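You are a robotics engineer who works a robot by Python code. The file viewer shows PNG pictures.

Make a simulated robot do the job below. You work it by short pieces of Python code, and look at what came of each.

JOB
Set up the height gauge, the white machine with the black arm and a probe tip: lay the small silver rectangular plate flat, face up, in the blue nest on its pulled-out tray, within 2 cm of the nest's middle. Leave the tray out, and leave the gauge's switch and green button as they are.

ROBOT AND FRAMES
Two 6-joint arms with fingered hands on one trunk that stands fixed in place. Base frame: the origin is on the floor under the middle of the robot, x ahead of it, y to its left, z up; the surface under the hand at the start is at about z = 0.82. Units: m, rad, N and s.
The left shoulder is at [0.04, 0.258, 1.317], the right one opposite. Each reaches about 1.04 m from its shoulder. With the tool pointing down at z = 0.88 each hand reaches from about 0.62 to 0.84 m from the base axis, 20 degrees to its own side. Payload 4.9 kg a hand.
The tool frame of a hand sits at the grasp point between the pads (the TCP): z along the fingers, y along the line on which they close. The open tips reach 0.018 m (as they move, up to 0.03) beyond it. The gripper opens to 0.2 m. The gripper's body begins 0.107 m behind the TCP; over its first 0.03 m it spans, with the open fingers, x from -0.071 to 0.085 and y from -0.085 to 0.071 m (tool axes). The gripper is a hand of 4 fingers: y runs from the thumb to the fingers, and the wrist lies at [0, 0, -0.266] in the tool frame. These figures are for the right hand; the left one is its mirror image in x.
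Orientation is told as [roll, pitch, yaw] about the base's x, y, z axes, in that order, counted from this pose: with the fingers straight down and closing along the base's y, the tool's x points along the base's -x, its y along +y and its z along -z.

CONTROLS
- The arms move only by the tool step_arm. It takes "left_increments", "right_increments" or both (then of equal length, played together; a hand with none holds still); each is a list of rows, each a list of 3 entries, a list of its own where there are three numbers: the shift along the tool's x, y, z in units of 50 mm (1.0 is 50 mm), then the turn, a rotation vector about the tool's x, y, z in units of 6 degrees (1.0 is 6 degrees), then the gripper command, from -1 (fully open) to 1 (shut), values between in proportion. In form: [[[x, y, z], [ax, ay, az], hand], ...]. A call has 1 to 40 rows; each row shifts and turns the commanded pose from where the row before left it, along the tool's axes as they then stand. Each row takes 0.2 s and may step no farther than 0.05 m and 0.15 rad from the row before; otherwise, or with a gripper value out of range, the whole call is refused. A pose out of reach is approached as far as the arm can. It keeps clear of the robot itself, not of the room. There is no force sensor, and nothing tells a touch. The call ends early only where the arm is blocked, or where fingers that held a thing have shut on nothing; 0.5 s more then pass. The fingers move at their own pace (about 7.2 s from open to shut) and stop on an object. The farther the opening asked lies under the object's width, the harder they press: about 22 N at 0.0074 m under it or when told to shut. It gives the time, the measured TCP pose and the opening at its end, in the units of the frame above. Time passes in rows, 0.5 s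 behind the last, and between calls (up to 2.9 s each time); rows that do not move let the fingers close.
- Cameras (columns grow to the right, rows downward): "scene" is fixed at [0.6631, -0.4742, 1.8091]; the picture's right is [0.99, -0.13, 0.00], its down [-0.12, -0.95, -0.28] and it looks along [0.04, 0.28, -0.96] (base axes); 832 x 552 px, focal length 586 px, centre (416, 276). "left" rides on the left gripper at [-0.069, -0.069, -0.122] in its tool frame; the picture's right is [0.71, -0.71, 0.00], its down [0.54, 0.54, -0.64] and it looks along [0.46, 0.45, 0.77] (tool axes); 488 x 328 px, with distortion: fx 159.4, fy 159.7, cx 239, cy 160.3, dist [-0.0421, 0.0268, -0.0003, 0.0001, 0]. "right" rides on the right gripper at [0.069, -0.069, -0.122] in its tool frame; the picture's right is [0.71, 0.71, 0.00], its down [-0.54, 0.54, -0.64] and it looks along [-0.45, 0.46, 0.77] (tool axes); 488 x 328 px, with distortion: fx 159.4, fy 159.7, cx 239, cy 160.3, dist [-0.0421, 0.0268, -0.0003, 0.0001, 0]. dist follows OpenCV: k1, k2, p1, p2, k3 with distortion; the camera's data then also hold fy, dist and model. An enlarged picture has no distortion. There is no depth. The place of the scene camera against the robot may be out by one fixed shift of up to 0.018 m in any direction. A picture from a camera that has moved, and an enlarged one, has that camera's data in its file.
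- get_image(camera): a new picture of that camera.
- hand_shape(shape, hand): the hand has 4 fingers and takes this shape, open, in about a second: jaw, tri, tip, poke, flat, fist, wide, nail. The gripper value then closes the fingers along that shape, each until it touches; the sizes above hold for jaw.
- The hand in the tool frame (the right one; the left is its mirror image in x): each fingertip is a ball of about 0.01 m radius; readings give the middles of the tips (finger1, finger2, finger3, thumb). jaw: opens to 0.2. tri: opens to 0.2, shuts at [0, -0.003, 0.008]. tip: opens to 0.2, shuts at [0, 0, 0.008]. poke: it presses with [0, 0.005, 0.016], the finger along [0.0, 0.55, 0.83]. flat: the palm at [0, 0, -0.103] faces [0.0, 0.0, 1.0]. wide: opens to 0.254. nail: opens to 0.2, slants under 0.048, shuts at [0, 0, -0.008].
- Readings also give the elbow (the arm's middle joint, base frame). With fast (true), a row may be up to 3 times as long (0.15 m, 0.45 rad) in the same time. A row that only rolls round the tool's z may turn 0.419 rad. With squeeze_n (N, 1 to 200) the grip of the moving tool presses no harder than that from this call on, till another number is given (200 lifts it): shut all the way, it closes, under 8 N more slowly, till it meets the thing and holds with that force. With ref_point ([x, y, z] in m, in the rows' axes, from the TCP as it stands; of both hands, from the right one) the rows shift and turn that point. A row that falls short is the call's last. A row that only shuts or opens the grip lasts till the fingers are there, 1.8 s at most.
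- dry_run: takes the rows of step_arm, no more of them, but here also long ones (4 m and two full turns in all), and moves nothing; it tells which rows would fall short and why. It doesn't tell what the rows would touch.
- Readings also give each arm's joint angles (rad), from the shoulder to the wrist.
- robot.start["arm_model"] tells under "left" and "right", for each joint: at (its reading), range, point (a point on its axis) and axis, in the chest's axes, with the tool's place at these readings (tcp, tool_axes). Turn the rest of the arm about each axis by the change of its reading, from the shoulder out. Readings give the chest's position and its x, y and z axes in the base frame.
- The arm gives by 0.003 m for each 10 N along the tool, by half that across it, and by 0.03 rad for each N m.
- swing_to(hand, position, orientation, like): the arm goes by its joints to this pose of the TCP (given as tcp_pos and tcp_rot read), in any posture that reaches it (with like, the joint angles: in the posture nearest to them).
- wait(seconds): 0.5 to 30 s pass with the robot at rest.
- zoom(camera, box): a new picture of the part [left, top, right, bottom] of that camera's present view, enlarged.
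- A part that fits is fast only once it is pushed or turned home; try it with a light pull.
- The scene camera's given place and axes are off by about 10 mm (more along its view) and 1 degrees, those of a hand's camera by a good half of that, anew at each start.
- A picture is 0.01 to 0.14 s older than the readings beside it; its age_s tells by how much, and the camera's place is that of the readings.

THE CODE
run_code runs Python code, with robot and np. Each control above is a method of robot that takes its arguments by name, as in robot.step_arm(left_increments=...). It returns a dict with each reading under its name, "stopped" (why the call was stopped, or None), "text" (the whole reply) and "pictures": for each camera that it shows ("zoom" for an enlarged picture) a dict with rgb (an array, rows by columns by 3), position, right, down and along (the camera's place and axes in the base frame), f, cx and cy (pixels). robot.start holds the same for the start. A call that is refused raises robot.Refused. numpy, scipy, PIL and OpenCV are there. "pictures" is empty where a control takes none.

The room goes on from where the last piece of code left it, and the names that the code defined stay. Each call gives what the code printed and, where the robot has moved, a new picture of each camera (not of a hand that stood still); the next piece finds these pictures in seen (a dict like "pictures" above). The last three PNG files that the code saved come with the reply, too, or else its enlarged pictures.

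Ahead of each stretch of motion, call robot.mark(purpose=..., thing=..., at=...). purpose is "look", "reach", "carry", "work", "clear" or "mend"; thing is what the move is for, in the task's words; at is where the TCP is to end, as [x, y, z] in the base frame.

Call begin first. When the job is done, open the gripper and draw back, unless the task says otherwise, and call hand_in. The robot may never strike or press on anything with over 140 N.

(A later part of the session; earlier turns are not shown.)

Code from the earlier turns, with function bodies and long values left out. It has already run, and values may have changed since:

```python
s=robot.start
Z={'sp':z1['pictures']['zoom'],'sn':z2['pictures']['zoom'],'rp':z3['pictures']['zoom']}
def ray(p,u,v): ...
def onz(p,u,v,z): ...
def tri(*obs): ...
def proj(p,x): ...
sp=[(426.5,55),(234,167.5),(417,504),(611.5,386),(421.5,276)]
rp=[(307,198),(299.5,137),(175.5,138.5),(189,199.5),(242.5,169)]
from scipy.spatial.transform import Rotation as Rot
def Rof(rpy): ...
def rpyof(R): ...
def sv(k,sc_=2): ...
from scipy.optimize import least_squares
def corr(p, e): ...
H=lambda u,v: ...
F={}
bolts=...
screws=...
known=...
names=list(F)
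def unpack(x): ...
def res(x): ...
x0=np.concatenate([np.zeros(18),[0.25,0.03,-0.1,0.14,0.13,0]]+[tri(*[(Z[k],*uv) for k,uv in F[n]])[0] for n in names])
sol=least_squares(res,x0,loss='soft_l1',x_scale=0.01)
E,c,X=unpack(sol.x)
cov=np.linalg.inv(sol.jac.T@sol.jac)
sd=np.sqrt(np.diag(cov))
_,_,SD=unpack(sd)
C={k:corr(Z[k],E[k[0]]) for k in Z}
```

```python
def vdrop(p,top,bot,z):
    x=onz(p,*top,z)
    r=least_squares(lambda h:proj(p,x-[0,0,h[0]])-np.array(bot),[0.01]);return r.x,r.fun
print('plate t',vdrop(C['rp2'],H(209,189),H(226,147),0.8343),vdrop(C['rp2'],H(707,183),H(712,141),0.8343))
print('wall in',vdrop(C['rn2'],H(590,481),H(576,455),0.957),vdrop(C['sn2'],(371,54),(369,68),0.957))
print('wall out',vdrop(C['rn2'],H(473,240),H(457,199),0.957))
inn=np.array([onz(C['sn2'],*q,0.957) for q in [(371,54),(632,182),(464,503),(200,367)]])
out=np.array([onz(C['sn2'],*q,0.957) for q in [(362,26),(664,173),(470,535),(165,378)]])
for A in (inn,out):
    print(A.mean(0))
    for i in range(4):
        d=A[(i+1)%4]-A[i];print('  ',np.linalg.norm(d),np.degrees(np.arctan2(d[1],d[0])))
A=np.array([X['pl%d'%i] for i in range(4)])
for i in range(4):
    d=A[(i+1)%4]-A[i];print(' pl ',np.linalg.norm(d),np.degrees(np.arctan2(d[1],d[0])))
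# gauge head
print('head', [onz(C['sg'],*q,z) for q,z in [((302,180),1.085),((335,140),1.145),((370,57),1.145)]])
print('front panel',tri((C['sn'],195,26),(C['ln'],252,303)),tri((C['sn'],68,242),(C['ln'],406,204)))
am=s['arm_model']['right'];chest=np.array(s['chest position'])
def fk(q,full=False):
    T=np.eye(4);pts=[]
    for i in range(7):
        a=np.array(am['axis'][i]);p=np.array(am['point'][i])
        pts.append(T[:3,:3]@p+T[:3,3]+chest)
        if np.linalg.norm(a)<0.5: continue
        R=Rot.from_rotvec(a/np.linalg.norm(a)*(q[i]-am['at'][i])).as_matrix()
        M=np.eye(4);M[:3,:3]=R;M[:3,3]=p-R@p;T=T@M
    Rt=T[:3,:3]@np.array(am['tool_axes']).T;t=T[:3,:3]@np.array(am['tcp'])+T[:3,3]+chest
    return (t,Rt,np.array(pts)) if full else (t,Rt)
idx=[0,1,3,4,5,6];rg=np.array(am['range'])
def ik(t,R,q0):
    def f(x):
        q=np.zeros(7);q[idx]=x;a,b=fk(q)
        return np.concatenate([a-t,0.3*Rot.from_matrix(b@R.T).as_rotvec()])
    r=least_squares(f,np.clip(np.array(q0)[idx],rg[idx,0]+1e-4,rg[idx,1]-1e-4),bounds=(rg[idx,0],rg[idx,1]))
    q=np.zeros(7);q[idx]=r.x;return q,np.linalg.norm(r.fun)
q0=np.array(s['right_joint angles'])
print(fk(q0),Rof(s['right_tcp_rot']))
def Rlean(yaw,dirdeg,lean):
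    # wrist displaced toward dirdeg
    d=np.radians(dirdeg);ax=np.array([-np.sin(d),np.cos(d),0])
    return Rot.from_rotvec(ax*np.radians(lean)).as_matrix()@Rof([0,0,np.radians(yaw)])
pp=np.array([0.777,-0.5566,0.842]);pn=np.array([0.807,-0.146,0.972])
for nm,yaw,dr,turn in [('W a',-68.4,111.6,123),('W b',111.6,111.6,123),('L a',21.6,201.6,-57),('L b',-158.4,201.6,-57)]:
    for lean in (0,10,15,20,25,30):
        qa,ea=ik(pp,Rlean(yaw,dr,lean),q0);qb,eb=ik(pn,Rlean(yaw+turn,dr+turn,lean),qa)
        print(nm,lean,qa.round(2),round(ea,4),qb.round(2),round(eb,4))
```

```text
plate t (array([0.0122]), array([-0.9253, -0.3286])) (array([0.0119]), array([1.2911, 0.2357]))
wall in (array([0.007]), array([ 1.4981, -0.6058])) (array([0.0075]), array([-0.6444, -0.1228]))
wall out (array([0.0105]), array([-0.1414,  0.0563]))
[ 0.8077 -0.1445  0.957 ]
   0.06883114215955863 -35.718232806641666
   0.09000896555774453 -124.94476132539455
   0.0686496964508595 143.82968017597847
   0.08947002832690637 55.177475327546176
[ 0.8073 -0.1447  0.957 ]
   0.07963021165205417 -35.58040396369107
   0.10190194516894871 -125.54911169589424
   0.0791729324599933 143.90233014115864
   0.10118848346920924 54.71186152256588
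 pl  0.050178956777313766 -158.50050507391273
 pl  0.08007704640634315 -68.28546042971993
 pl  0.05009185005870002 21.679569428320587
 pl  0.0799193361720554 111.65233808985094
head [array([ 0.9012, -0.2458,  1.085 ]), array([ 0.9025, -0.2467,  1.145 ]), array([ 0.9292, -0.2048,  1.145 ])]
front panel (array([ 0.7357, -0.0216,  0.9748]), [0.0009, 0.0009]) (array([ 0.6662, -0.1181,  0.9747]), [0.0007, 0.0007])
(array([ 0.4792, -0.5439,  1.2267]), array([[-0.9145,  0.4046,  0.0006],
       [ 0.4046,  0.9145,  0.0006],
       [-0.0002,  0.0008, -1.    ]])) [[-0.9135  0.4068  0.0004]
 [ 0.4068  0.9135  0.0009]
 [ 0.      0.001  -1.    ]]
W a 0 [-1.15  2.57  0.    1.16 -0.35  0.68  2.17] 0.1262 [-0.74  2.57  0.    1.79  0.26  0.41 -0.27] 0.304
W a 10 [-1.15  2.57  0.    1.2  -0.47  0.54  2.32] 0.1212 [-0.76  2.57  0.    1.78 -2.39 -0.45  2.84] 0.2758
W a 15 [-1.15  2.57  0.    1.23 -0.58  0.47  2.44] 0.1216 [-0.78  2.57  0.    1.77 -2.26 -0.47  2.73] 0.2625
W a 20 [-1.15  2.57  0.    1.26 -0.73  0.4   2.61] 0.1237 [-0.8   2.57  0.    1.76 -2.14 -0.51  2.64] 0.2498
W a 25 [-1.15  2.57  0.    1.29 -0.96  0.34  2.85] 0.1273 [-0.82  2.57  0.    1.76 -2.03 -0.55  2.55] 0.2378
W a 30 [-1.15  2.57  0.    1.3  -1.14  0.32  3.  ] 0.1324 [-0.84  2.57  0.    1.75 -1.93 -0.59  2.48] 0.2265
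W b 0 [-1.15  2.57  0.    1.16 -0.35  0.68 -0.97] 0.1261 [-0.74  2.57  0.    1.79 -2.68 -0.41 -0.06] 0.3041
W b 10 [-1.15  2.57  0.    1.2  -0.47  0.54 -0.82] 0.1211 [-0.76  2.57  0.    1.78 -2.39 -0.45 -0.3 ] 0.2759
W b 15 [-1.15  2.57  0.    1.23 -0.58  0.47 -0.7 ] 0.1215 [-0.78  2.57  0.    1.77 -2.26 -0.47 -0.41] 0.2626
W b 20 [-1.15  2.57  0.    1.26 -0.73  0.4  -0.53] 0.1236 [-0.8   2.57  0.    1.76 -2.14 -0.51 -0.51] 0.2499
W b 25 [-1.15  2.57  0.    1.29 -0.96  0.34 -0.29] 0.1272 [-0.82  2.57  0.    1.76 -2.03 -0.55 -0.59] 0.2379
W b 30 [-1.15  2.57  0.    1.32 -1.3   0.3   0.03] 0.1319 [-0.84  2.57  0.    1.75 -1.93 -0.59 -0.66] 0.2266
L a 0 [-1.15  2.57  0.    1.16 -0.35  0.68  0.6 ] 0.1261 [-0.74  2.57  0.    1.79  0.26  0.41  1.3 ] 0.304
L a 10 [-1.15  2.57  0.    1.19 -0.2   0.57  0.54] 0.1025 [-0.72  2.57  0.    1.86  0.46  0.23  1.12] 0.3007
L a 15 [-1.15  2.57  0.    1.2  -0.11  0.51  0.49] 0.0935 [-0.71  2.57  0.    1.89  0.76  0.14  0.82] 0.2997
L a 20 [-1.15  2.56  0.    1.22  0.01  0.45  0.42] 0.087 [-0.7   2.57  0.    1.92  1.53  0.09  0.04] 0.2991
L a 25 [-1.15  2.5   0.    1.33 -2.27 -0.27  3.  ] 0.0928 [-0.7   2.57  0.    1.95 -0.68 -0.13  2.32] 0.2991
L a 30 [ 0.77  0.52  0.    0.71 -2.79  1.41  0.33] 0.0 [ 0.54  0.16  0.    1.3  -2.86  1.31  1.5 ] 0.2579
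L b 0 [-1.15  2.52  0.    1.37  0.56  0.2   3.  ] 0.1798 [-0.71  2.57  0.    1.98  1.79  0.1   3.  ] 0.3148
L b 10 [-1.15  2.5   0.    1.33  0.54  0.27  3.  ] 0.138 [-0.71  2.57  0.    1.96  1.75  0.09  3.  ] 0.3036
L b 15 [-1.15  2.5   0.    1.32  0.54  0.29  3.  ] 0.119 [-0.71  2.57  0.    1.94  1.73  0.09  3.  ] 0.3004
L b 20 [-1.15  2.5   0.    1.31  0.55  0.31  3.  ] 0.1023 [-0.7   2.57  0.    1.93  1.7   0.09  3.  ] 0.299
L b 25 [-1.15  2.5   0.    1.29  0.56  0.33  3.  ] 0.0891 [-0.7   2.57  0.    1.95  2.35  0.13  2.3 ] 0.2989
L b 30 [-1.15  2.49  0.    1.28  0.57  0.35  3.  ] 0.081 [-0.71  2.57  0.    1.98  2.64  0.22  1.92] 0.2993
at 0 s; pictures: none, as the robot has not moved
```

```python
rng=np.random.default_rng(0)
def ikall(t,R,n=14):
    sols=[];best=1
    seeds=[[a,b,0,0.6,c,d,e] for a,b in ((1.2,0.5),(0.3,1.5)) for c,d in ((-2.3,1.3),(2.3,1.3),(0.3,-1.3),(0,1.3)) for e in (-1.5,1.5)]
    for q in seeds:
        q,e=ik(t,R,q);best=min(best,e)
        if e<1e-3 and not any(np.abs(q-u).max()<0.05 for u in sols): sols.append(q)
    return [u.round(2).tolist() for u in sols],round(best,4)
print(ikall(np.array(s['right_tcp_pos']),Rof(s['right_tcp_rot'])))
for nm,yaw,dr,turn in [('W a',-68.4,111.6,123),('L a',21.6,201.6,-57)]:
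    for lean in (0,10,15,20,25,30):
        print(nm,lean,ikall(pp,Rlean(yaw,dr,lean)),'|',ikall(pn,Rlean(yaw+turn,dr+turn,lean)))
```

```text
([[-0.03, 2.15, 0.0, 1.73, 2.68, -1.75, -0.48], [-0.03, 2.16, 0.0, 1.73, -1.53, 1.75, 1.58]], np.float64(0.0))
W a 0 ([], np.float64(0.0365)) | ([], np.float64(0.0034))
W a 10 ([], np.float64(0.0146)) | ([[1.1, -0.11, 0.0, 0.69, 2.53, 2.07, 0.03], [1.1, -0.11, 0.0, 0.69, 0.78, -2.07, -1.72]], np.float64(0.0))
W a 15 ([], np.float64(0.0047)) | ([[1.03, -0.08, 0.0, 0.82, 2.6, 2.06, 0.02], [1.03, -0.08, 0.0, 0.82, 0.86, -2.06, -1.73]], np.float64(0.0))
W a 20 ([[1.04, 0.29, 0.0, 0.4, 2.56, 1.5, 2.12], [1.04, 0.29, 0.0, 0.4, 0.29, -1.5, -0.15]], np.float64(0.0)) | ([[0.97, -0.06, 0.0, 0.91, 2.7, 2.04, 0.03], [0.96, -0.06, 0.0, 0.91, 0.92, -2.04, -1.75]], np.float64(0.0))
W a 25 ([[0.94, 0.27, 0.0, 0.57, 2.48, 1.53, 2.15], [0.94, 0.27, 0.0, 0.57, 0.24, -1.53, -0.09]], np.float64(0.0)) | ([[0.91, -0.03, 0.0, 0.99, 2.81, 1.99, 0.05], [0.91, -0.03, 0.0, 0.99, 0.98, -1.99, -1.78]], np.float64(0.0))
W a 30 ([[0.88, 0.25, 0.0, 0.66, 0.15, -1.52, -0.06], [0.88, 0.25, 0.0, 0.66, 2.4, 1.52, 2.19]], np.float64(0.0)) | ([[0.86, -0.01, 0.0, 1.06, 1.04, -1.94, -1.81]], np.float64(0.0))
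L a 0 ([], np.float64(0.0364)) | ([], np.float64(0.0035))
L a 10 ([], np.float64(0.0134)) | ([[1.09, -0.2, 0.0, 0.7, 2.23, 2.06, 1.63], [1.09, -0.2, 0.0, 0.7, 0.48, -2.06, -0.12]], np.float64(0.0))
L a 15 ([], np.float64(0.0029)) | ([[1.01, -0.23, 0.0, 0.83, 2.15, 2.04, 1.63], [1.01, -0.23, 0.0, 0.83, 0.37, -2.04, -0.14]], np.float64(0.0))
L a 20 ([[0.97, 0.46, 0.0, 0.47, 0.94, -1.48, -1.98]], np.float64(0.0)) | ([[0.94, -0.26, 0.0, 0.93, 2.08, 1.99, 1.65], [0.94, -0.26, 0.0, 0.93, 0.25, -1.99, -0.18]], np.float64(0.0))
L a 25 ([[0.86, 0.49, 0.0, 0.62, 1.06, -1.46, -1.98]], np.float64(0.0)) | ([[0.87, -0.29, 0.0, 1.02, 2.01, 1.93, 1.67], [0.87, -0.29, 0.0, 1.02, 0.12, -1.93, -0.22]], np.float64(0.0))
L a 30 ([[0.77, 0.52, 0.0, 0.71, -2.79, 1.41, 0.33], [0.77, 0.52, 0.0, 0.71, 1.15, -1.41, -2.01]], np.float64(0.0)) | ([[0.81, -0.33, 0.0, 1.09, 1.96, 1.85, 1.71], [0.81, -0.33, 0.0, 1.09, -0.01, -1.85, -0.26]], np.float64(0.0))
at 0 s; pictures: none, as the robot has not moved
```

```python
Z['rm']=robot.zoom(camera='right',box=[90,20,270,141])['pictures']['zoom'];sv('rm')
C['rm']=corr(Z['rm'],E['r'])
def rows_between(t0,R0_,t1,R1,g,ds=0.04,da=0.12,n=None):
    rv=Rot.from_matrix(R0_.T@R1).as_rotvec()
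    if n is None: n=int(max(1,np.ceil(np.linalg.norm(t1-t0)/ds),np.ceil(np.linalg.norm(rv)/da)))
    rows=[];R=R0_
    for i in range(n):
        rows.append([(R.T@(t1-t0)/n/0.05).tolist(),(rv/n/np.radians(6)).tolist(),g]);R=R@Rot.from_rotvec(rv/n).as_matrix()
    return rows
t0=np.array(s['right_tcp_pos']);Rs=Rof(s['right_tcp_rot'])
for yaw,dr,lean in [(-68.4,111.6,19),(21.6,201.6,19),(21.6,201.6,28)]:
    r=robot.dry_run(right_increments=rows_between(t0,Rs,pp,Rlean(yaw,dr,lean),-1))
    print(r['text'])
```

```text
right hand would fall short: row 8, 9, 10, 11, 12, 13 (row 8: joint 2 at its end (1 is at the shoulder); short by 0.039 m and 0.07 rad; another posture of the arm reaches the last pose)
right fingertips at the last pose, as now bent (base frame): [[0.741, -0.463, 0.799], [0.88, -0.518, 0.835], [0.817, -0.654, 0.87], [0.677, -0.599, 0.835]]
right hand would fall short: row 10, 11, 12, 13 (row 10: joint 2 at its end (1 is at the shoulder); short by 0.01 m and 0.017 rad; another posture of the arm reaches the last pose)
right fingertips at the last pose, as now bent (base frame): [[0.685, -0.593, 0.799], [0.74, -0.454, 0.834], [0.876, -0.517, 0.87], [0.821, -0.657, 0.834]]
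right hand would fall short: row 11, 12, 13 (row 11: joint 1, 2 at its end (1 is at the shoulder); short by 0.014 m and 0.017 rad; another posture of the arm reaches the last pose)
right fingertips at the last pose, as now bent (base frame): [[0.692, -0.591, 0.784], [0.741, -0.454, 0.835], [0.871, -0.519, 0.886], [0.822, -0.657, 0.835]]
at 0 s; pictures: scene, rm.png
```

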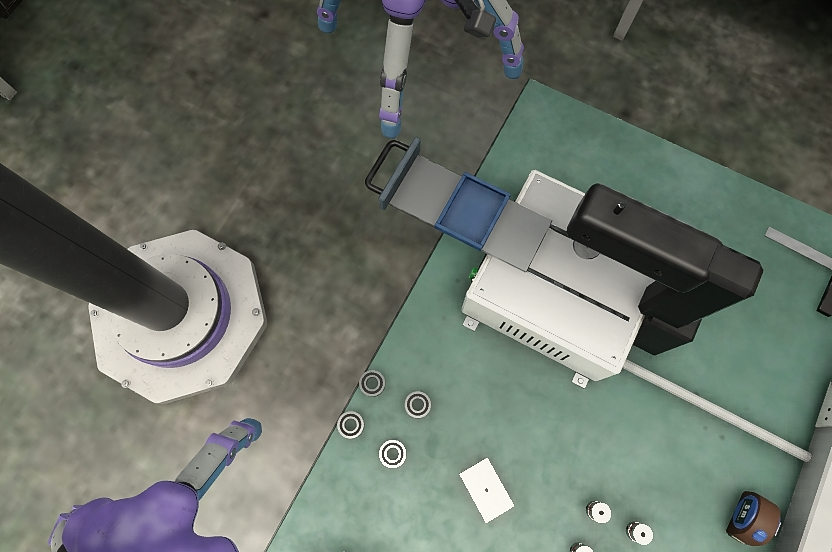

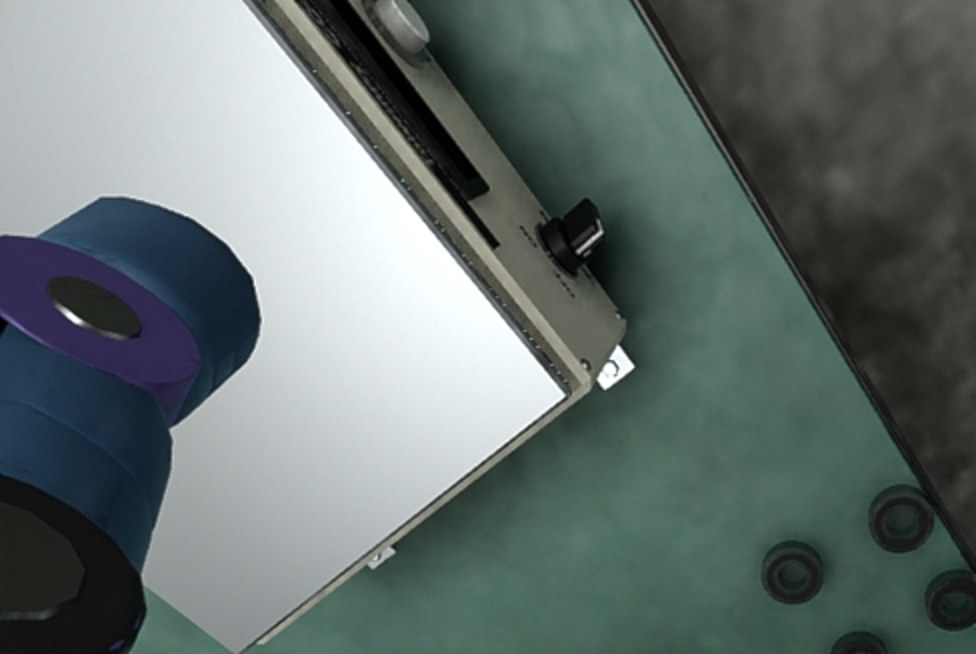

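```python
print(onz(C['rm'],*H(613,368),0.826),onz(C['rm'],*H(380,556),0.826),onz(C['rm'],*H(624,335),0.822))
print(vdrop(C['rm'],H(624,335),H(582,390),0.822))
for z in (0.95,1.0,1.05): print(onz(C['rm'],*H(582,390),z),onz(C['rm'],*H(240,654),z))
robot.mark(purpose='reach',thing='small silver rectangular plate',at=[0.777,-0.557,0.842])
r=robot.hand_shape(shape='tip',hand='right');print(r['text'])
```

```text
[ 0.5544 -0.628   0.826 ] [ 0.7271 -0.7474  0.826 ] [ 0.536  -0.6264  0.822 ]
(array([-0.1053]), array([2.9343, 1.8087]))
[ 0.5269 -0.6264  0.95  ] [ 0.7342 -0.7757  0.95  ]
[ 0.5083 -0.62    1.    ] [ 0.6896 -0.7506  1.    ]
[ 0.4897 -0.6136  1.05  ] [ 0.645  -0.7254  1.05  ]
t: 0.9
left_tcp_pos: [0.736, -0.0399, 1.2221]
left_tcp_rot: [-0.004, -0.006, -0.408]
left_finger_gap: 0.1996
left_shape: jaw
left_fingertips: [[-0.1099, -0.0006, 0.0082], [0.0002, 0.1096, 0.0076], [0.1099, 0.0001, 0.0085], [0.0005, -0.1096, 0.0077]]
left_joint angles: [1.707, -0.394, 0.0, 0.188, 2.288, 2.403, -2.484]
left_elbow: [0.3777, 0.1145, 1.3967]
right_tcp_pos: [0.4776, -0.5439, 1.2262]
right_tcp_rot: [0.001, 0.0, -0.419]
right_finger_gap: 0.1999
right_shape: tip
right_fingertips: [[0.1443, 0.0001, -0.0107], [-0.0003, 0.1084, 0.0079], [-0.1435, -0.0002, -0.011], [-0.0002, -0.1095, 0.0077]]
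right_joint angles: [-0.04, 2.164, 0.0, 1.724, -1.522, 1.738, 1.581]
right_elbow: [0.0792, -0.5668, 1.5223]
chest position: [0.0007, -0.0, 1.3171]
chest axes: [[1.0, 0.0, 0.0], [0.0, 1.0, 0.0], [0.0, 0.0, 1.0]]
at 1 s; pictures: scene
```

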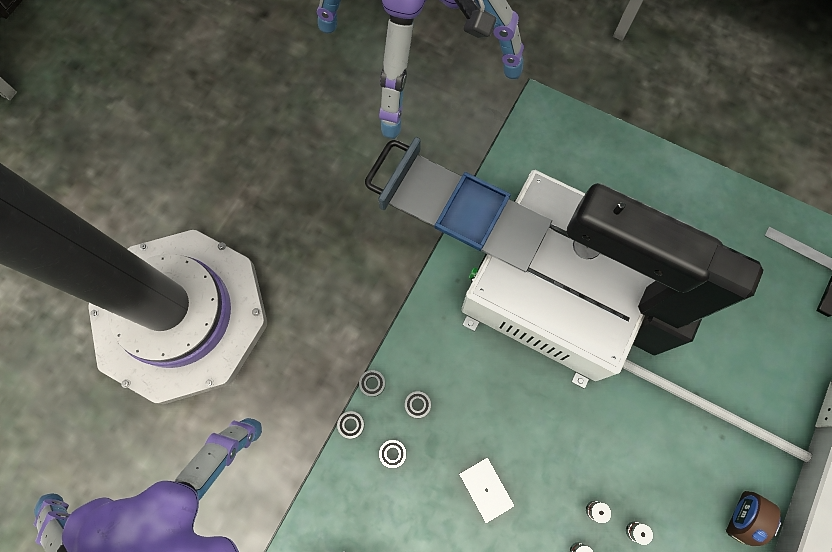

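```python
def uv(deg): return np.array([np.cos(np.radians(deg)),np.sin(np.radians(deg)),0.])
def Rab(yaw,da,a,db,b):
    w=uv(da+90)*np.radians(a)+uv(db+90)*np.radians(b)
    return Rot.from_rotvec(w).as_matrix()@Rof([0,0,np.radians(yaw)])
qs=np.array([1.05,0.42,0,0.4,0.8,-1.5,-1.98])
pc=np.array([0.7771,-0.5566,0.833])
for a,b in ((6.5,0),(6.5,1),(7,1.5),(10,1)):
    for d in (0.01,0.02,0.03,0.035,0.04,0.045,0.05):
        R=Rab(21.6,201.6,a,111.6,b);t=pc+uv(111.6)*d-R@np.array([0,0,0.008 if a<8 else 0.019])
        q,e=ik(t,R,qs);print(a,b,d,q.round(3),round(e,4))
print('nest')
nc=np.array([0.8075,-0.1446,0.967])
for a,b in ((0,0),(1,0),(2,0),(3,0),(1,1),(0,2),(1,2),(0,3)):
    R=Rab(-35.3,144.7,a,234.7,b);t=nc-R@np.array([0,0,0.008])
    q,e=ik(t,R,[1.09,-0.2,0,0.7,0.48,-2.06,-0.12]);print(a,b,q.round(3),round(e,4))
print('probe',tri((C['sg'],346,205),(C['rn'],200,277)))
for u,v in [(195,26),(209,33),(68,242),(82,250)]: 
    x=onz(C['sn'],u,v,0.9747);print('panel',(x-nc)@uv(144.7),(x-nc)@uv(54.7))
```

```text
6.5 0 0.01 [ 1.179  0.389  0.     0.169  0.665 -1.501 -1.921] 0.0157
6.5 0 0.02 [ 1.179  0.38   0.     0.169  0.666 -1.512 -1.907] 0.0105
6.5 0 0.03 [ 1.18   0.371  0.     0.169  0.667 -1.524 -1.894] 0.0053
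6.5 0 0.035 [ 1.18   0.366  0.     0.169  0.667 -1.53  -1.887] 0.0028
6.5 0 0.04 [ 1.18   0.361  0.     0.169  0.667 -1.535 -1.88 ] 0.0003
6.5 0 0.045 [ 1.083  0.361  0.     0.344  0.735 -1.64  -1.809] 0.0
6.5 0 0.05 [ 1.039  0.359  0.     0.423  0.765 -1.686 -1.773] 0.0
6.5 1 0.01 [ 1.179  0.385  0.     0.169  0.647 -1.49  -1.918] 0.0132
6.5 1 0.02 [ 1.179  0.376  0.     0.169  0.647 -1.502 -1.904] 0.0081
6.5 1 0.03 [ 1.18   0.366  0.     0.169  0.648 -1.514 -1.89 ] 0.0029
6.5 1 0.035 [ 1.18   0.362  0.     0.169  0.648 -1.52  -1.883] 0.0004
6.5 1 0.04 [ 1.086  0.361  0.     0.339  0.714 -1.621 -1.816] 0.0
6.5 1 0.045 [ 1.041  0.359  0.     0.42   0.744 -1.668 -1.779] 0.0
6.5 1 0.05 [ 1.008  0.357  0.     0.48   0.766 -1.703 -1.75 ] 0.0
7 1.5 0.01 [ 1.178  0.385  0.     0.169  0.643 -1.48  -1.922] 0.0108
7 1.5 0.02 [ 1.178  0.375  0.     0.169  0.644 -1.492 -1.909] 0.0056
7 1.5 0.03 [ 1.179  0.366  0.     0.169  0.644 -1.504 -1.895] 0.0005
7 1.5 0.035 [ 1.087  0.366  0.     0.335  0.708 -1.603 -1.829] 0.0
7 1.5 0.04 [ 1.041  0.364  0.     0.417  0.738 -1.65  -1.792] 0.0
7 1.5 0.045 [ 1.007  0.361  0.     0.478  0.761 -1.685 -1.763] 0.0
7 1.5 0.05 [ 0.979  0.359  0.     0.528  0.778 -1.714 -1.737] 0.0
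10 1 0.01 [ 1.186  0.402  0.     0.169  0.694 -1.48  -1.952] 0.0017
10 1 0.02 [ 1.063  0.4    0.     0.389  0.779 -1.61  -1.855] 0.0
10 1 0.03 [ 0.992  0.397  0.     0.514  0.824 -1.679 -1.793] 0.0
10 1 0.035 [ 0.965  0.394  0.     0.561  0.841 -1.704 -1.767] 0.0
10 1 0.04 [ 0.942  0.392  0.     0.603  0.855 -1.727 -1.744] 0.0
10 1 0.045 [ 0.92   0.39   0.     0.642  0.868 -1.748 -1.723] 0.0
10 1 0.05 [ 0.901  0.387  0.     0.677  0.879 -1.766 -1.702] 0.0
nest
0 0 [ 1.383 -0.147  0.     0.169  0.571 -1.876 -0.211] 0.0038
1 0 [ 1.382 -0.151  0.     0.169  0.553 -1.866 -0.212] 0.0012
2 0 [ 1.311 -0.157  0.     0.305  0.568 -1.943 -0.173] 0.0
3 0 [ 1.26  -0.163  0.     0.4    0.571 -1.991 -0.15 ] 0.0
1 1 [ 1.313 -0.148  0.     0.301  0.594 -1.941 -0.182] 0.0
0 2 [ 1.318 -0.139  0.     0.293  0.62  -1.937 -0.192] 0.0
1 2 [ 1.264 -0.145  0.     0.395  0.626 -1.989 -0.163] 0.0
0 3 [ 1.267 -0.136  0.     0.39   0.653 -1.987 -0.171] 0.0
probe (array([ 0.9424, -0.2449,  1.026 ]), [0.0001, 0.0001])
panel 0.1306514648868857 0.05899367824497522
panel 0.12343232636961549 0.05885957672824252
panel 0.1299763655817231 -0.06004452931876776
panel 0.12276167864431455 -0.060464441518484936
at 1 s; pictures: none, as the robot has not moved
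```

```python
Rg=Rab(21.6,201.6,7,111.6,1)
def segd(p,a,b):
    u=np.clip((p-a)@(b-a)/((b-a)@(b-a)),0,1);return np.linalg.norm(p-a-u*(b-a))
for th in ([0.72,-0.52,1.0],[0.72,-0.54,1.1],[0.66,-0.58,1.15]):
    th=np.array(th)
    print(th,ikall(th,Rg))
    q1,e=ik(th,Rg,qs);print(q1,e)
    for u in np.linspace(0,1,11):
        q=q0+(q1-q0)*u;t,R,pts=fk(q,True)
        print('  ',round(u,1),t.round(3),R[:,2].round(2),round(segd(t,t0,th),3))
```

```text
[ 0.72 -0.52  1.  ] ([[0.91, 0.46, 0.0, 1.03, 2.61, 2.37, 0.07], [0.91, 0.46, 0.0, 1.03, 1.25, -2.37, -1.29]], np.float64(0.0))
[ 0.9062  0.4609  0.      1.0306  1.2522 -2.3711 -1.2888] 5.056860158937929e-14
   0.0 [ 0.479 -0.544  1.227] [ 0.  0. -1.] 0.001
   0.1 [ 0.578 -0.524  1.265] [ 0.43  0.28 -0.86] 0.098
   0.2 [ 0.659 -0.538  1.353] [ 0.78  0.41 -0.48] 0.216
   0.3 [ 0.702 -0.608  1.45 ] [ 0.96  0.29 -0.02] 0.323
   0.4 [ 0.707 -0.723  1.499] [ 0.95 -0.05  0.3 ] 0.399
   0.5 [ 0.693 -0.842  1.466] [ 0.84 -0.44  0.32] 0.439
   0.6 [ 0.685 -0.911  1.356] [ 0.69 -0.72  0.06] 0.439
   0.7 [ 0.693 -0.896  1.213] [ 0.58 -0.74 -0.35] 0.388
   0.8 [ 0.709 -0.801  1.089] [ 0.46 -0.53 -0.71] 0.281
   0.9 [ 0.72  -0.661  1.018] [ 0.31 -0.22 -0.92] 0.141
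   1.0 [ 0.72 -0.52  1.  ] [ 0.12  0.03 -0.99] 0.0
[ 0.72 -0.54  1.1 ] ([[1.08, 0.49, 0.0, 0.98, 2.37, 2.64, -0.18], [1.08, 0.49, 0.0, 0.98, 1.43, -2.64, -1.12]], np.float64(0.0))
[ 1.0806  0.485   0.      0.9834  1.4263 -2.6433 -1.1194] 3.4766708329287047e-12
   0.0 [ 0.479 -0.544  1.227] [ 0.  0. -1.] 0.001
   0.1 [ 0.584 -0.525  1.279] [ 0.47  0.28 -0.84] 0.098
   0.2 [ 0.665 -0.545  1.388] [ 0.82  0.39 -0.41] 0.23
   0.3 [ 0.696 -0.629  1.501] [0.97 0.23 0.08] 0.356
   0.4 [ 0.684 -0.76   1.554] [ 0.91 -0.15  0.39] 0.442
   0.5 [ 0.659 -0.884  1.51 ] [ 0.75 -0.56  0.34] 0.478
   0.6 [ 0.652 -0.944  1.388] [ 0.61 -0.79  0.  ] 0.459
   0.7 [ 0.669 -0.91   1.247] [ 0.51 -0.74 -0.43] 0.384
   0.8 [ 0.695 -0.802  1.142] [ 0.42 -0.47 -0.78] 0.262
   0.9 [ 0.712 -0.664  1.096] [ 0.28 -0.16 -0.95] 0.124
   1.0 [ 0.72 -0.54  1.1 ] [ 0.12  0.03 -0.99] 0.0
[ 0.66 -0.58  1.15] ([[-0.7, 2.51, 0.0, 1.16, -0.8, 1.3, 0.55]], np.float64(0.0))
[ 1.      0.6491  0.      1.1665  1.8132 -2.8623 -0.9024] 0.023584126555178938
   0.0 [ 0.479 -0.544  1.227] [ 0.  0. -1.] 0.001
   0.1 [ 0.584 -0.511  1.279] [ 0.46  0.3  -0.84] 0.101
   0.2 [ 0.665 -0.521  1.394] [ 0.82  0.42 -0.4 ] 0.231
   0.3 [ 0.696 -0.601  1.514] [0.96 0.24 0.1 ] 0.352
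   0.4 [ 0.683 -0.733  1.569] [ 0.91 -0.16  0.38] 0.433
   0.5 [ 0.655 -0.858  1.525] [ 0.77 -0.57  0.29] 0.456
   0.6 [ 0.642 -0.914  1.405] [ 0.64 -0.76 -0.07] 0.418
   0.7 [ 0.646 -0.881  1.271] [ 0.55 -0.67 -0.5 ] 0.325
   0.8 [ 0.655 -0.784  1.178] [ 0.44 -0.39 -0.81] 0.206
   0.9 [ 0.659 -0.675  1.139] [ 0.29 -0.11 -0.95] 0.096
   1.0 [ 0.671 -0.588  1.139] [ 0.17  0.03 -0.98] 0.017
at 1 s; pictures: none, as the robot has not moved
```

```python
Rg=Rab(-158.4,201.6,7,111.6,1.5)
th=np.array([0.725,-0.53,1.02])
qsb=np.array([1.05,0.42,0,0.4,0.8,-1.5,1.3])
q1,e=ik(th,Rg,qsb);print(q1,e,rpyof(Rg))
robot.mark(purpose='reach',thing='small silver rectangular plate',at=th.tolist())
try:
    r=robot.swing_to(hand='right',position=th.tolist(),orientation=rpyof(Rg).tolist(),like=q1.tolist());print(r['text'])
except robot.Refused as ex: print('refused',ex)
```

```text
[ 0.9561  0.4658  0.      0.994   1.2448 -2.3896  1.845 ] 2.771640614269347e-12 [ 0.0263  0.1222 -2.763 ]
t: 12.7
left_tcp_pos: [0.736, -0.0399, 1.2221]
left_tcp_rot: [-0.004, -0.006, -0.408]
left_finger_gap: 0.1997
left_shape: jaw
left_fingertips: [[-0.1099, -0.0006, 0.0082], [0.0002, 0.1096, 0.0076], [0.1099, 0.0001, 0.0085], [0.0005, -0.1096, 0.0077]]
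left_joint angles: [1.705, -0.394, 0.0, 0.192, 2.286, 2.407, -2.485]
left_elbow: [0.3768, 0.1119, 1.3969]
right_tcp_pos: [0.7254, -0.53, 1.0201]
right_tcp_rot: [0.028, 0.123, -2.766]
right_finger_gap: 0.1995
right_shape: tip
right_fingertips: [[0.1459, 0.0, -0.0133], [-0.0003, 0.1084, 0.0079], [-0.146, -0.0003, -0.0137], [-0.0002, -0.1095, 0.0077]]
right_joint angles: [0.956, 0.466, 0.0, 0.995, 1.241, -2.386, 1.845]
right_elbow: [0.3298, -0.422, 1.1512]
chest position: [0.0007, -0.0, 1.3171]
chest axes: [[1.0, 0.0, 0.0], [0.0, 1.0, 0.0], [0.0, 0.0, 1.0]]
at 13 s; pictures: scene, right
```

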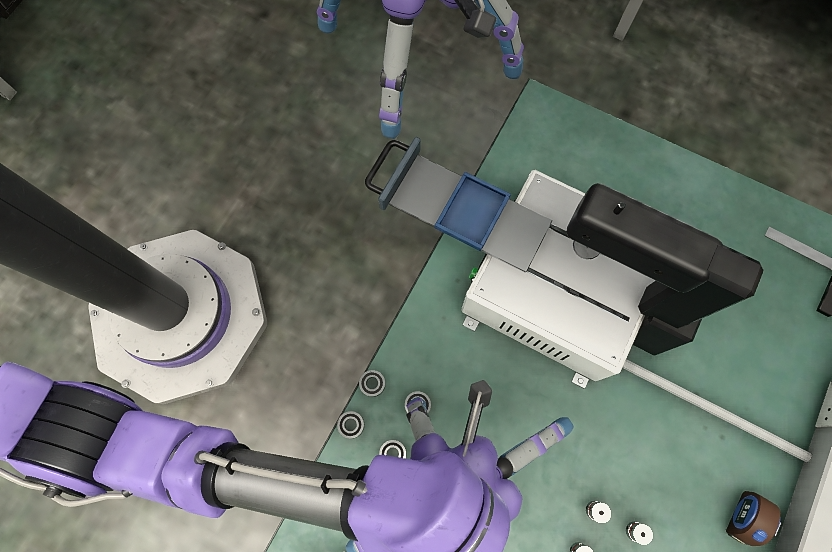

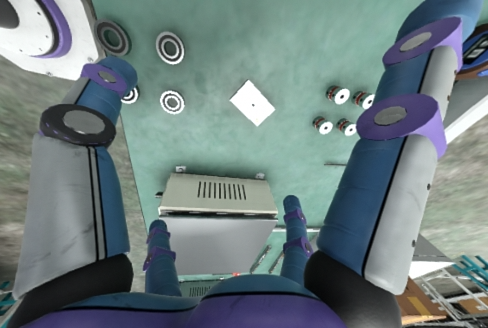

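```python
r_hover=r
Z['rA']=robot.zoom(camera='right',box=[210,74,296,132])['pictures']['zoom']
Z['rB']=robot.zoom(camera='right',box=[0,0,200,134])['pictures']['zoom']
Z['rC']=robot.zoom(camera='right',box=[290,75,390,142])['pictures']['zoom']
sv('rA');sv('rB');sv('rC')
C={k:corr(Z[k],E[k[0]]) for k in Z}
for k,ns in (('rA',['pl0','pl1','pl2','pl3','pl4']),('rB',['b0','b1','b2','b3']),('rC',['c0','c1'])):
    for n in ns: print(k,n,2*proj(C[k],X[n]))
```

```text
rA pl0 [457.8575  67.1993]
rA pl1 [246.8321 301.6559]
rA pl2 [550.5843 590.4452]
rA pl3 [752.8784 399.2433]
rA pl4 [508.014  352.0737]
rB b0 [532.5506 192.4718]
rB b1 [587.6265 440.9149]
rB b2 [810.5442 235.2413]
rB b3 [821.8856 498.8518]
rC c0 [531.6275 207.4726]
rC c1 [806.0229 255.7907]
at 13 s; pictures: rA.png, rB.png, rC.png
```

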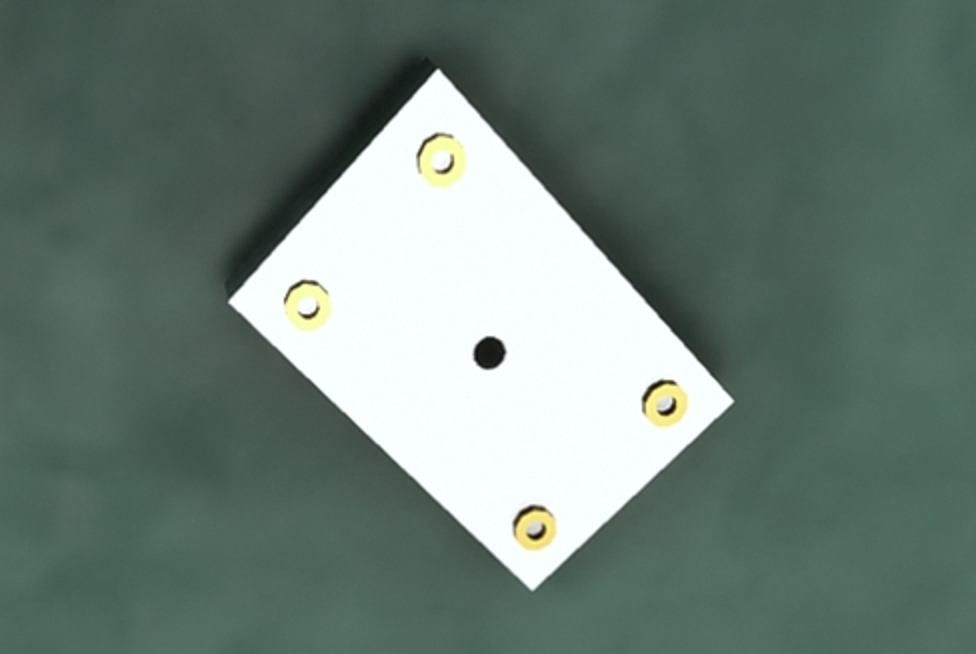

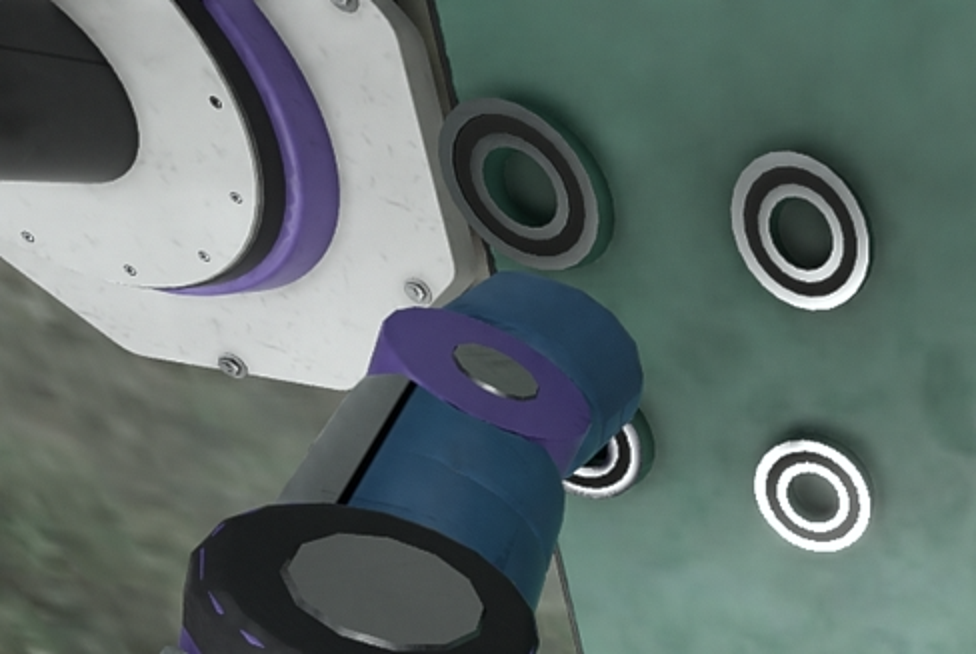

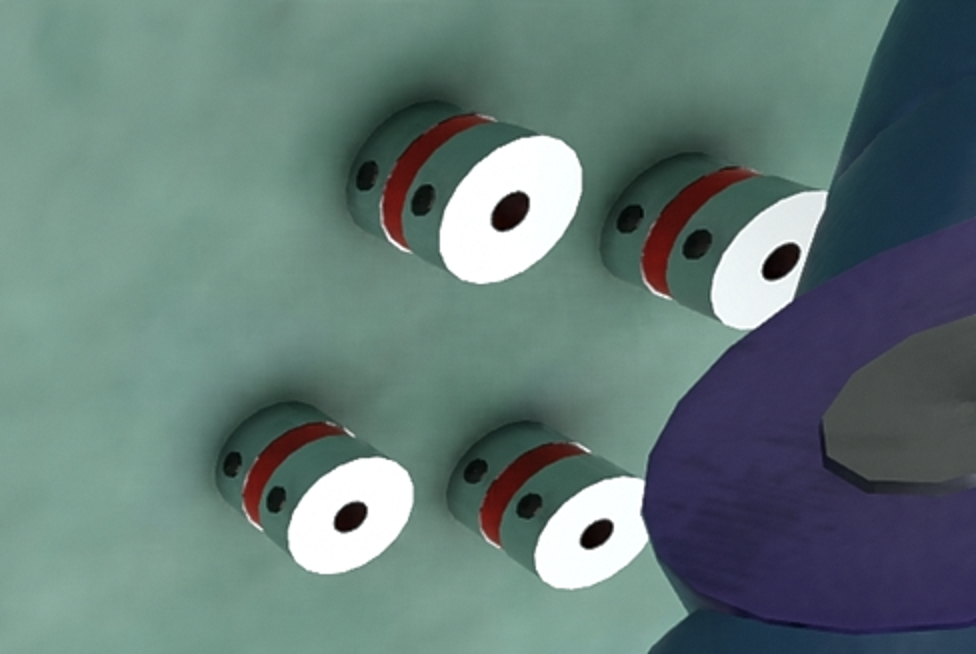

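```python
for n,q in zip(['pl0','pl1','pl2','pl3','pl4'],[(438,68),(228.5,301.5),(532.5,591),(734.5,401.5),(489,353)]): F[n].append(('rA',H(*q)))
F['b0'].append(('rB',H(520,188)));F['b2'].append(('rB',H(801,234)));F['b3'].append(('rB',H(812.5,497)))
F['c0'].append(('rC',H(510.5,211)));F['c1'].append(('rC',H(781,262)))
bolts['rB']={0:H(418,291),5:H(232,365)}
screws['rB']={1:H(215.5,102),0:H(236,198),-1:H(205,256),-2:H(130.5,270),-3:H(27.5,237)}
pose_of={k:('s' if k[0]=='s' else k[0]+'0') for k in Z}
for k in ('rA','rB','rC'): pose_of[k]='r1'
def solve():
    global E,X,C,c,DP,SD
    names=list(F);poses=sorted(set(pose_of.values())-{'s'});nP=len(poses)
    def unpack(x):
        E={'s':x[0:6],'r':x[6:12],'l':x[12:18]};DP=dict(zip(poses,x[24:24+6*nP].reshape(-1,6)));DP['s']=np.zeros(6)
        return E,x[18:24],DP,dict(zip(names,x[24+6*nP:].reshape(-1,3)))
    def res(x):
        E,c,DP,X=unpack(x);C={k:corr(Z[k],E[k[0]]+DP[pose_of[k]]) for k in pose_of};r=[]
        def add(k,uv_,p,sig): r.extend((proj(C[k],p)-uv_)/sig)
        for n in names:
            for k,uv_ in F[n]: add(k,uv_,X[n],1.5 if n[0] in 'nhtf' else 0.6)
        for D,cc,st in ((bolts,c[:3],60),(screws,c[3:],30)):
            for k in D:
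                for i,uv_ in D[k].items():
                    a=np.radians(st*i)+cc[2];add(k,uv_,[cc[0]*np.cos(a),cc[0]*np.sin(a),cc[1]],0.7)
        for k,uv_,p in known: add(k,uv_,p,Z[k]['f']*0.002/0.6)
        for k,(a,b) in {'s':(0.014,0.015),'r':(0.004,0.008),'l':(0.004,0.008)}.items():
            r.extend(E[k][:3]/a);r.extend(E[k][3:]/b)
        for p in poses: r.extend(DP[p][:3]/0.0005);r.extend(DP[p][3:]/0.0015)
        for grp in (['pl0','pl1','pl2','pl3','pl4'],['n0','n1','n3'],['t0','t1'],['s0','s1','s2'],['f0','f1'],['b0','b1','b2','b3'],['c0','c1'],['h0','h1']):
            zz=np.array([X[g][2] for g in grp]);r.extend((zz-zz.mean())/0.0003)
        return np.array(r)
    x0=np.concatenate([E['s'],E['r'],E['l'],c,np.zeros(6*nP)]+[X[n] if n in X else tri(*[(Z[k],*u) for k,u in F[n]])[0] for n in names])
    sol=least_squares(res,x0,loss='soft_l1',x_scale=0.01,max_nfev=25)
    E,c,DP,X=unpack(sol.x);SD=unpack(np.sqrt(np.diag(np.linalg.inv(sol.jac.T@sol.jac))))[3]
    C={k:corr(Z[k],E[k[0]]+DP[pose_of[k]]) for k in pose_of}
    print(E,DP,c,np.sqrt(np.mean(sol.fun**2)),np.abs(sol.fun).max())
solve()
for n in X: print(n,X[n],SD[n])
A=np.array([X['pl%d'%i] for i in range(4)])
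for i in range(4):
    d=A[(i+1)%4]-A[i];print(' pl ',np.linalg.norm(d),np.degrees(np.arctan2(d[1],d[0])))
```

```text
{'s': array([ 0.0244, -0.0002,  0.0289, -0.0018, -0.0077, -0.0064]), 'r': array([ 0.0107,  0.0134,  0.0064,  0.0217,  0.0003, -0.0002]), 'l': array([-0.0062, -0.0046, -0.0023,  0.0014,  0.0002, -0.0052])} {'l0': array([-0.0001, -0.    , -0.    ,  0.0001, -0.    , -0.0002]), 'r0': array([ 0.0001, -0.0008,  0.0005, -0.0086, -0.0013, -0.0001]), 'r1': array([-0.0001,  0.0067, -0.0004,  0.0828,  0.0013,  0.    ]), 's': array([0., 0., 0., 0., 0., 0.])} [ 0.2448  0.0459 -0.1145  0.1432  0.1384  0.0035] 19.989490958328428 164.98379856959042
pl0 [ 0.7897 -0.5023  0.8392] [0.0019 0.002  0.0056]
pl1 [ 0.7439 -0.5207  0.8393] [0.0018 0.0019 0.0056]
pl2 [ 0.7734 -0.5936  0.8391] [0.002  0.002  0.0056]
pl3 [ 0.8191 -0.5751  0.8391] [0.0021 0.0021 0.0056]
pl4 [ 0.7816 -0.5479  0.8392] [0.0019 0.002  0.0056]
n0 [ 0.8062 -0.0793  0.9592] [0.0016 0.0029 0.0048]
n1 [ 0.8698 -0.1254  0.9592] [0.0017 0.0028 0.0048]
n3 [ 0.749  -0.1608  0.9591] [0.0015 0.0024 0.0048]
t0 [ 0.8759 -0.2437  0.946 ] [0.0019 0.0026 0.0051]
t1 [ 0.9283 -0.169   0.946 ] [0.0021 0.003  0.0051]
s0 [ 0.9219 -0.0989  0.94  ] [0.0018 0.0031 0.0049]
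s1 [ 0.8066 -0.2633  0.9402] [0.0016 0.0024 0.0049]
s2 [ 0.9792 -0.3849  0.9399] [0.0023 0.0026 0.0049]
f0 [ 0.7958 -0.2898  0.8302] [0.0019 0.0025 0.006 ]
f1 [ 0.9567 -0.4037  0.8302] [0.0026 0.0027 0.006 ]
b0 [ 0.6242 -0.368   0.8402] [0.0014 0.0017 0.0058]
b1 [ 0.5851 -0.4276  0.8401] [0.0014 0.0016 0.0058]
b2 [ 0.6922 -0.4097  0.8402] [0.0015 0.0018 0.0058]
b3 [ 0.6457 -0.4789  0.8401] [0.0016 0.0016 0.0058]
c0 [ 0.9403 -0.598   0.8612] [0.0026 0.0024 0.0054]
c1 [ 0.9935 -0.6332  0.8611] [0.0029 0.0026 0.0054]
h0 [ 0.918  -0.2546  1.1101] [0.0022 0.0027 0.0045]
h1 [ 0.9947 -0.3083  1.1101] [0.0025 0.0028 0.0045]
pin [ 0.948  -0.2374  1.1635] [0.0021 0.0027 0.004 ]
 pl  0.049319898126663056 -158.17471975439577
 pl  0.07871685537964271 -67.97166498757814
 pl  0.049308582860657396 22.075286185694527
 pl  0.07850162311290777 112.02030919472827
at 13 s; pictures: none, as the robot has not moved
```

```python
E,c,X=unpack(sol.x)
cb=corr(Z['rB'],E['r'])
for D,cc,st in ((bolts,c[:3],60),(screws,c[3:],30)):
    new={}
    for i,q in D['rB'].items():
        x=onz(cb,*q,cc[1]);k=np.degrees(np.arctan2(x[1],x[0])-cc[2])/st;print(i,x,k);new[int(round(k))]=q
    D['rB']=new
solve()
for n in X: print(n,X[n],SD[n])
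A=np.array([X['pl%d'%i] for i in range(4)])
for i in range(4):
    d=A[(i+1)%4]-A[i];print(' pl ',np.linalg.norm(d),np.degrees(np.arctan2(d[1],d[0])))
```

```text
0 [ 0.0916 -0.2179  0.0421] -1.006749241537031
5 [-0.154  -0.1865  0.0421] -2.045839789814278
1 [ 0.1196 -0.0638  0.1359] -0.9343155934503952
0 [ 0.0663 -0.1166  0.1359] -2.0116306646120594
-1 [-0.0047 -0.1355  0.1359] -3.0646512089296256
-2 [-0.0774 -0.1155  0.1359] -4.126056867907859
-3 [-0.131  -0.0622  0.1359] -5.152523761206209
{'s': array([ 0.0126,  0.0057,  0.0189, -0.    ,  0.0003, -0.0021]), 'r': array([ 0.0063, -0.0057, -0.0031, -0.0029,  0.0023,  0.0027]), 'l': array([-0.0006, -0.0021, -0.0048,  0.0037, -0.0047, -0.0045])} {'l0': array([-0.    , -0.    , -0.    ,  0.0001, -0.0001, -0.0001]), 'r0': array([-0.    , -0.0001,  0.    ,  0.0005, -0.0018,  0.0016]), 'r1': array([ 0.0001,  0.    , -0.0001, -0.0006,  0.0022, -0.0014]), 's': array([0., 0., 0., 0., 0., 0.])} [ 0.2452  0.046  -0.1187  0.1435  0.1391 -0.0007] 0.4564329674804646 1.691542415669763
pl0 [ 0.7845 -0.5093  0.8338] [0.0012 0.0009 0.0042]
pl1 [ 0.7379 -0.5277  0.8338] [0.0011 0.0008 0.0042]
pl2 [ 0.7675 -0.602   0.8338] [0.0012 0.0009 0.0041]
pl3 [ 0.814  -0.5836  0.8339] [0.0013 0.0009 0.0041]
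pl4 [ 0.776  -0.5556  0.8338] [0.0012 0.0009 0.0041]
n0 [ 0.803  -0.0808  0.9573] [0.0011 0.002  0.0039]
n1 [ 0.8674 -0.1278  0.9573] [0.0013 0.0019 0.0039]
n3 [ 0.7446 -0.1633  0.9572] [0.001  0.0017 0.0039]
t0 [ 0.8724 -0.2482  0.9454] [0.0015 0.0017 0.0042]
t1 [ 0.926  -0.1727  0.9455] [0.0017 0.002  0.0042]
s0 [ 0.9205 -0.1011  0.9379] [0.0014 0.002  0.0038]
s1 [ 0.8023 -0.2674  0.938 ] [0.0011 0.0015 0.0038]
s2 [ 0.9769 -0.3916  0.9379] [0.0018 0.0013 0.0038]
f0 [ 0.7918 -0.2941  0.8271] [0.0015 0.0017 0.0048]
f1 [ 0.9545 -0.4103  0.8271] [0.0022 0.0016 0.0048]
b0 [ 0.618  -0.372   0.8321] [0.0007 0.0011 0.0042]
b1 [ 0.5774 -0.4325  0.8321] [0.0007 0.0009 0.0042]
b2 [ 0.6871 -0.4149  0.8321] [0.0009 0.001  0.0042]
b3 [ 0.6385 -0.4846  0.8321] [0.0008 0.0008 0.0042]
c0 [ 0.9373 -0.6067  0.8558] [0.0018 0.001  0.0041]
c1 [ 0.9918 -0.6435  0.8558] [0.002  0.0011 0.0041]
h0 [ 0.9139 -0.2597  1.1118] [0.0016 0.0018 0.0036]
h1 [ 0.9914 -0.3145  1.1118] [0.0019 0.0018 0.0036]
pin [ 0.9439 -0.2426  1.1663] [0.0014 0.0017 0.0032]
 pl  0.05009977409687101 -158.44648855153915
 pl  0.08000072816683697 -68.29055024246398
 pl  0.050034412570234534 21.674815826470674
 pl  0.07989470458386462 111.66267023872966
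at 13 s; pictures: none, as the robot has not moved
```

```python
from scipy.spatial.transform import Slerp
def pose(r,h='right'): return np.array(r[h+'_tcp_pos']),Rof(r[h+'_tcp_rot'])
def rows_from(poses,g):
    rows=[];g=np.broadcast_to(g,(len(poses)-1,))
    for (ta,Ra),(tb,Rb),gg in zip(poses[:-1],poses[1:],g):
        rows.append([(Ra.T@(tb-ta)/0.05).tolist(),(Rot.from_matrix(Ra.T@Rb).as_rotvec()/np.radians(6)).tolist(),float(gg)])
    return rows
def ease(n):
    u=np.linspace(0,1,n+1);return 0.35*u+0.65*(3*u**2-2*u**3)
def line(pa,pb,n):
    sl=Slerp([0,1],Rot.from_matrix([pa[1],pb[1]]))
    return [(pa[0]+(pb[0]-pa[0])*u,sl(min(u,1)).as_matrix()) for u in ease(n)]
G=lambda gap:1-2*gap/0.2
pc=X['pl4'].copy();pc[2]=0.833
Rg=Rab(-158.35,201.65,7,111.65,1.5)
tg=pc+uv(111.65)*0.034-Rg@np.array([0,0,0.008]);print(tg)
tp=tg+np.array([-0.003,0.001,0.04])
rr=rows_from(line(pose(r),(tp,Rg),9),G(0.165))
tl,Rl=pose(r,'left')
rl=rows_from(line((tl,Rl),(np.array([0.73,0.15,1.222]),Rl),9),-1)
print(robot.dry_run(right_increments=rr,left_increments=rl)['text'])
print(robot.dry_run(right_increments=rr+rows_from(line((tp,Rg),(tg,Rg),5),G(0.165)))['text'])
```

```text
[ 0.7624 -0.5242  0.8409]
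left hand would fall short: row 3, 4, 5, 6, 7, 8, 9 (row 3: joint 5 at its end (1 is at the shoulder); short by 0.013 m and 0.0 rad; no clear posture reaches the last pose from here; it does with the tool turned by [-0.209, -0.489, 0.0] rad about the base axes)
left fingertips at the last pose, as now bent (base frame): [[0.83, 0.107, 1.215], [0.773, 0.252, 1.213], [0.629, 0.195, 1.214], [0.686, 0.05, 1.215]]
right fingertips at the last pose, as now bent (base frame): [[0.892, -0.469, 0.911], [0.8, -0.624, 0.876], [0.623, -0.577, 0.876], [0.719, -0.42, 0.87]]
every row is in reach
right fingertips at the last pose, as now bent (base frame): [[0.895, -0.47, 0.871], [0.803, -0.625, 0.836], [0.626, -0.578, 0.836], [0.722, -0.421, 0.83]]
at 13 s; pictures: scene
```

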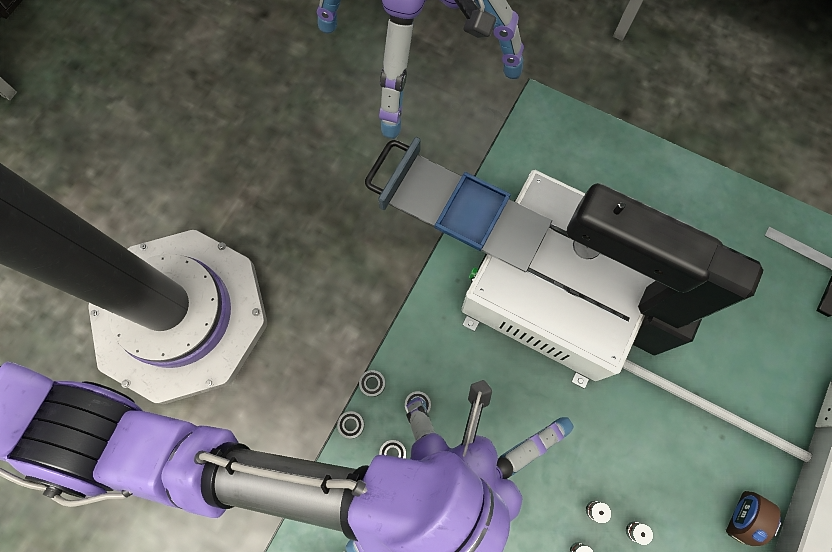

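```python
ax=np.array([-0.1353,0,0.9908]);ps=np.array([0.04,0.2581,0])+chest
pl=[]
for u in ease(9):
    Q=Rot.from_rotvec(ax*np.radians(16)*u).as_matrix();pl.append((ps+Q@(tl-ps),Q@Rl))
rl=rows_from(pl,-1);print(pl[-1][0])
d=robot.dry_run(right_increments=rr,left_increments=rl)['text'];print(d)
if 'fall short' not in d:
    robot.mark(purpose='reach',thing='small silver rectangular plate',at=tp.tolist())
    r=robot.step_arm(right_increments=rr,left_increments=rl);print(r['text'])
```

```text
[0.7914 0.158  1.2297]
every row is in reach
left fingertips at the last pose, as now bent (base frame): [[0.9, 0.144, 1.223], [0.805, 0.267, 1.217], [0.682, 0.173, 1.22], [0.776, 0.049, 1.226]]
right fingertips at the last pose, as now bent (base frame): [[0.892, -0.469, 0.911], [0.8, -0.624, 0.876], [0.623, -0.577, 0.876], [0.719, -0.42, 0.87]]
t: 14.9
left_tcp_pos: [0.7896, 0.1591, 1.2292]
left_tcp_rot: [-0.04, -0.015, -0.134]
left_finger_gap: 0.1997
left_shape: jaw
left_fingertips: [[-0.1099, -0.0006, 0.0082], [0.0002, 0.1096, 0.0076], [0.1099, 0.0001, 0.0085], [0.0005, -0.1096, 0.0077]]
left_joint angles: [1.695, -0.115, 0.0, 0.213, 2.272, 2.426, -2.501]
left_elbow: [0.405, 0.2133, 1.3936]
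right_tcp_pos: [0.7591, -0.5223, 0.8796]
right_tcp_rot: [0.022, 0.122, -2.757]
right_finger_gap: 0.1636
right_shape: tip
right_fingertips: [[0.1456, -0.0001, -0.0143], [-0.0002, 0.0929, 0.0079], [-0.146, -0.0003, -0.0137], [-0.0006, -0.0915, 0.008]]
right_joint angles: [1.014, 0.38, 0.0, 0.562, 0.827, -1.815, 1.435]
right_elbow: [0.3516, -0.3984, 1.1603]
left joints allow a turn about the tool's z of: [0.524, -5.585]
right joints allow a turn about the tool's z of: [1.571, -4.363]
chest position: [0.0006, -0.0001, 1.3171]
chest axes: [[1.0, 0.0, 0.0001], [0.0, 1.0, 0.0001], [-0.0001, -0.0001, 1.0]]
at 15 s; pictures: scene, right, left
```

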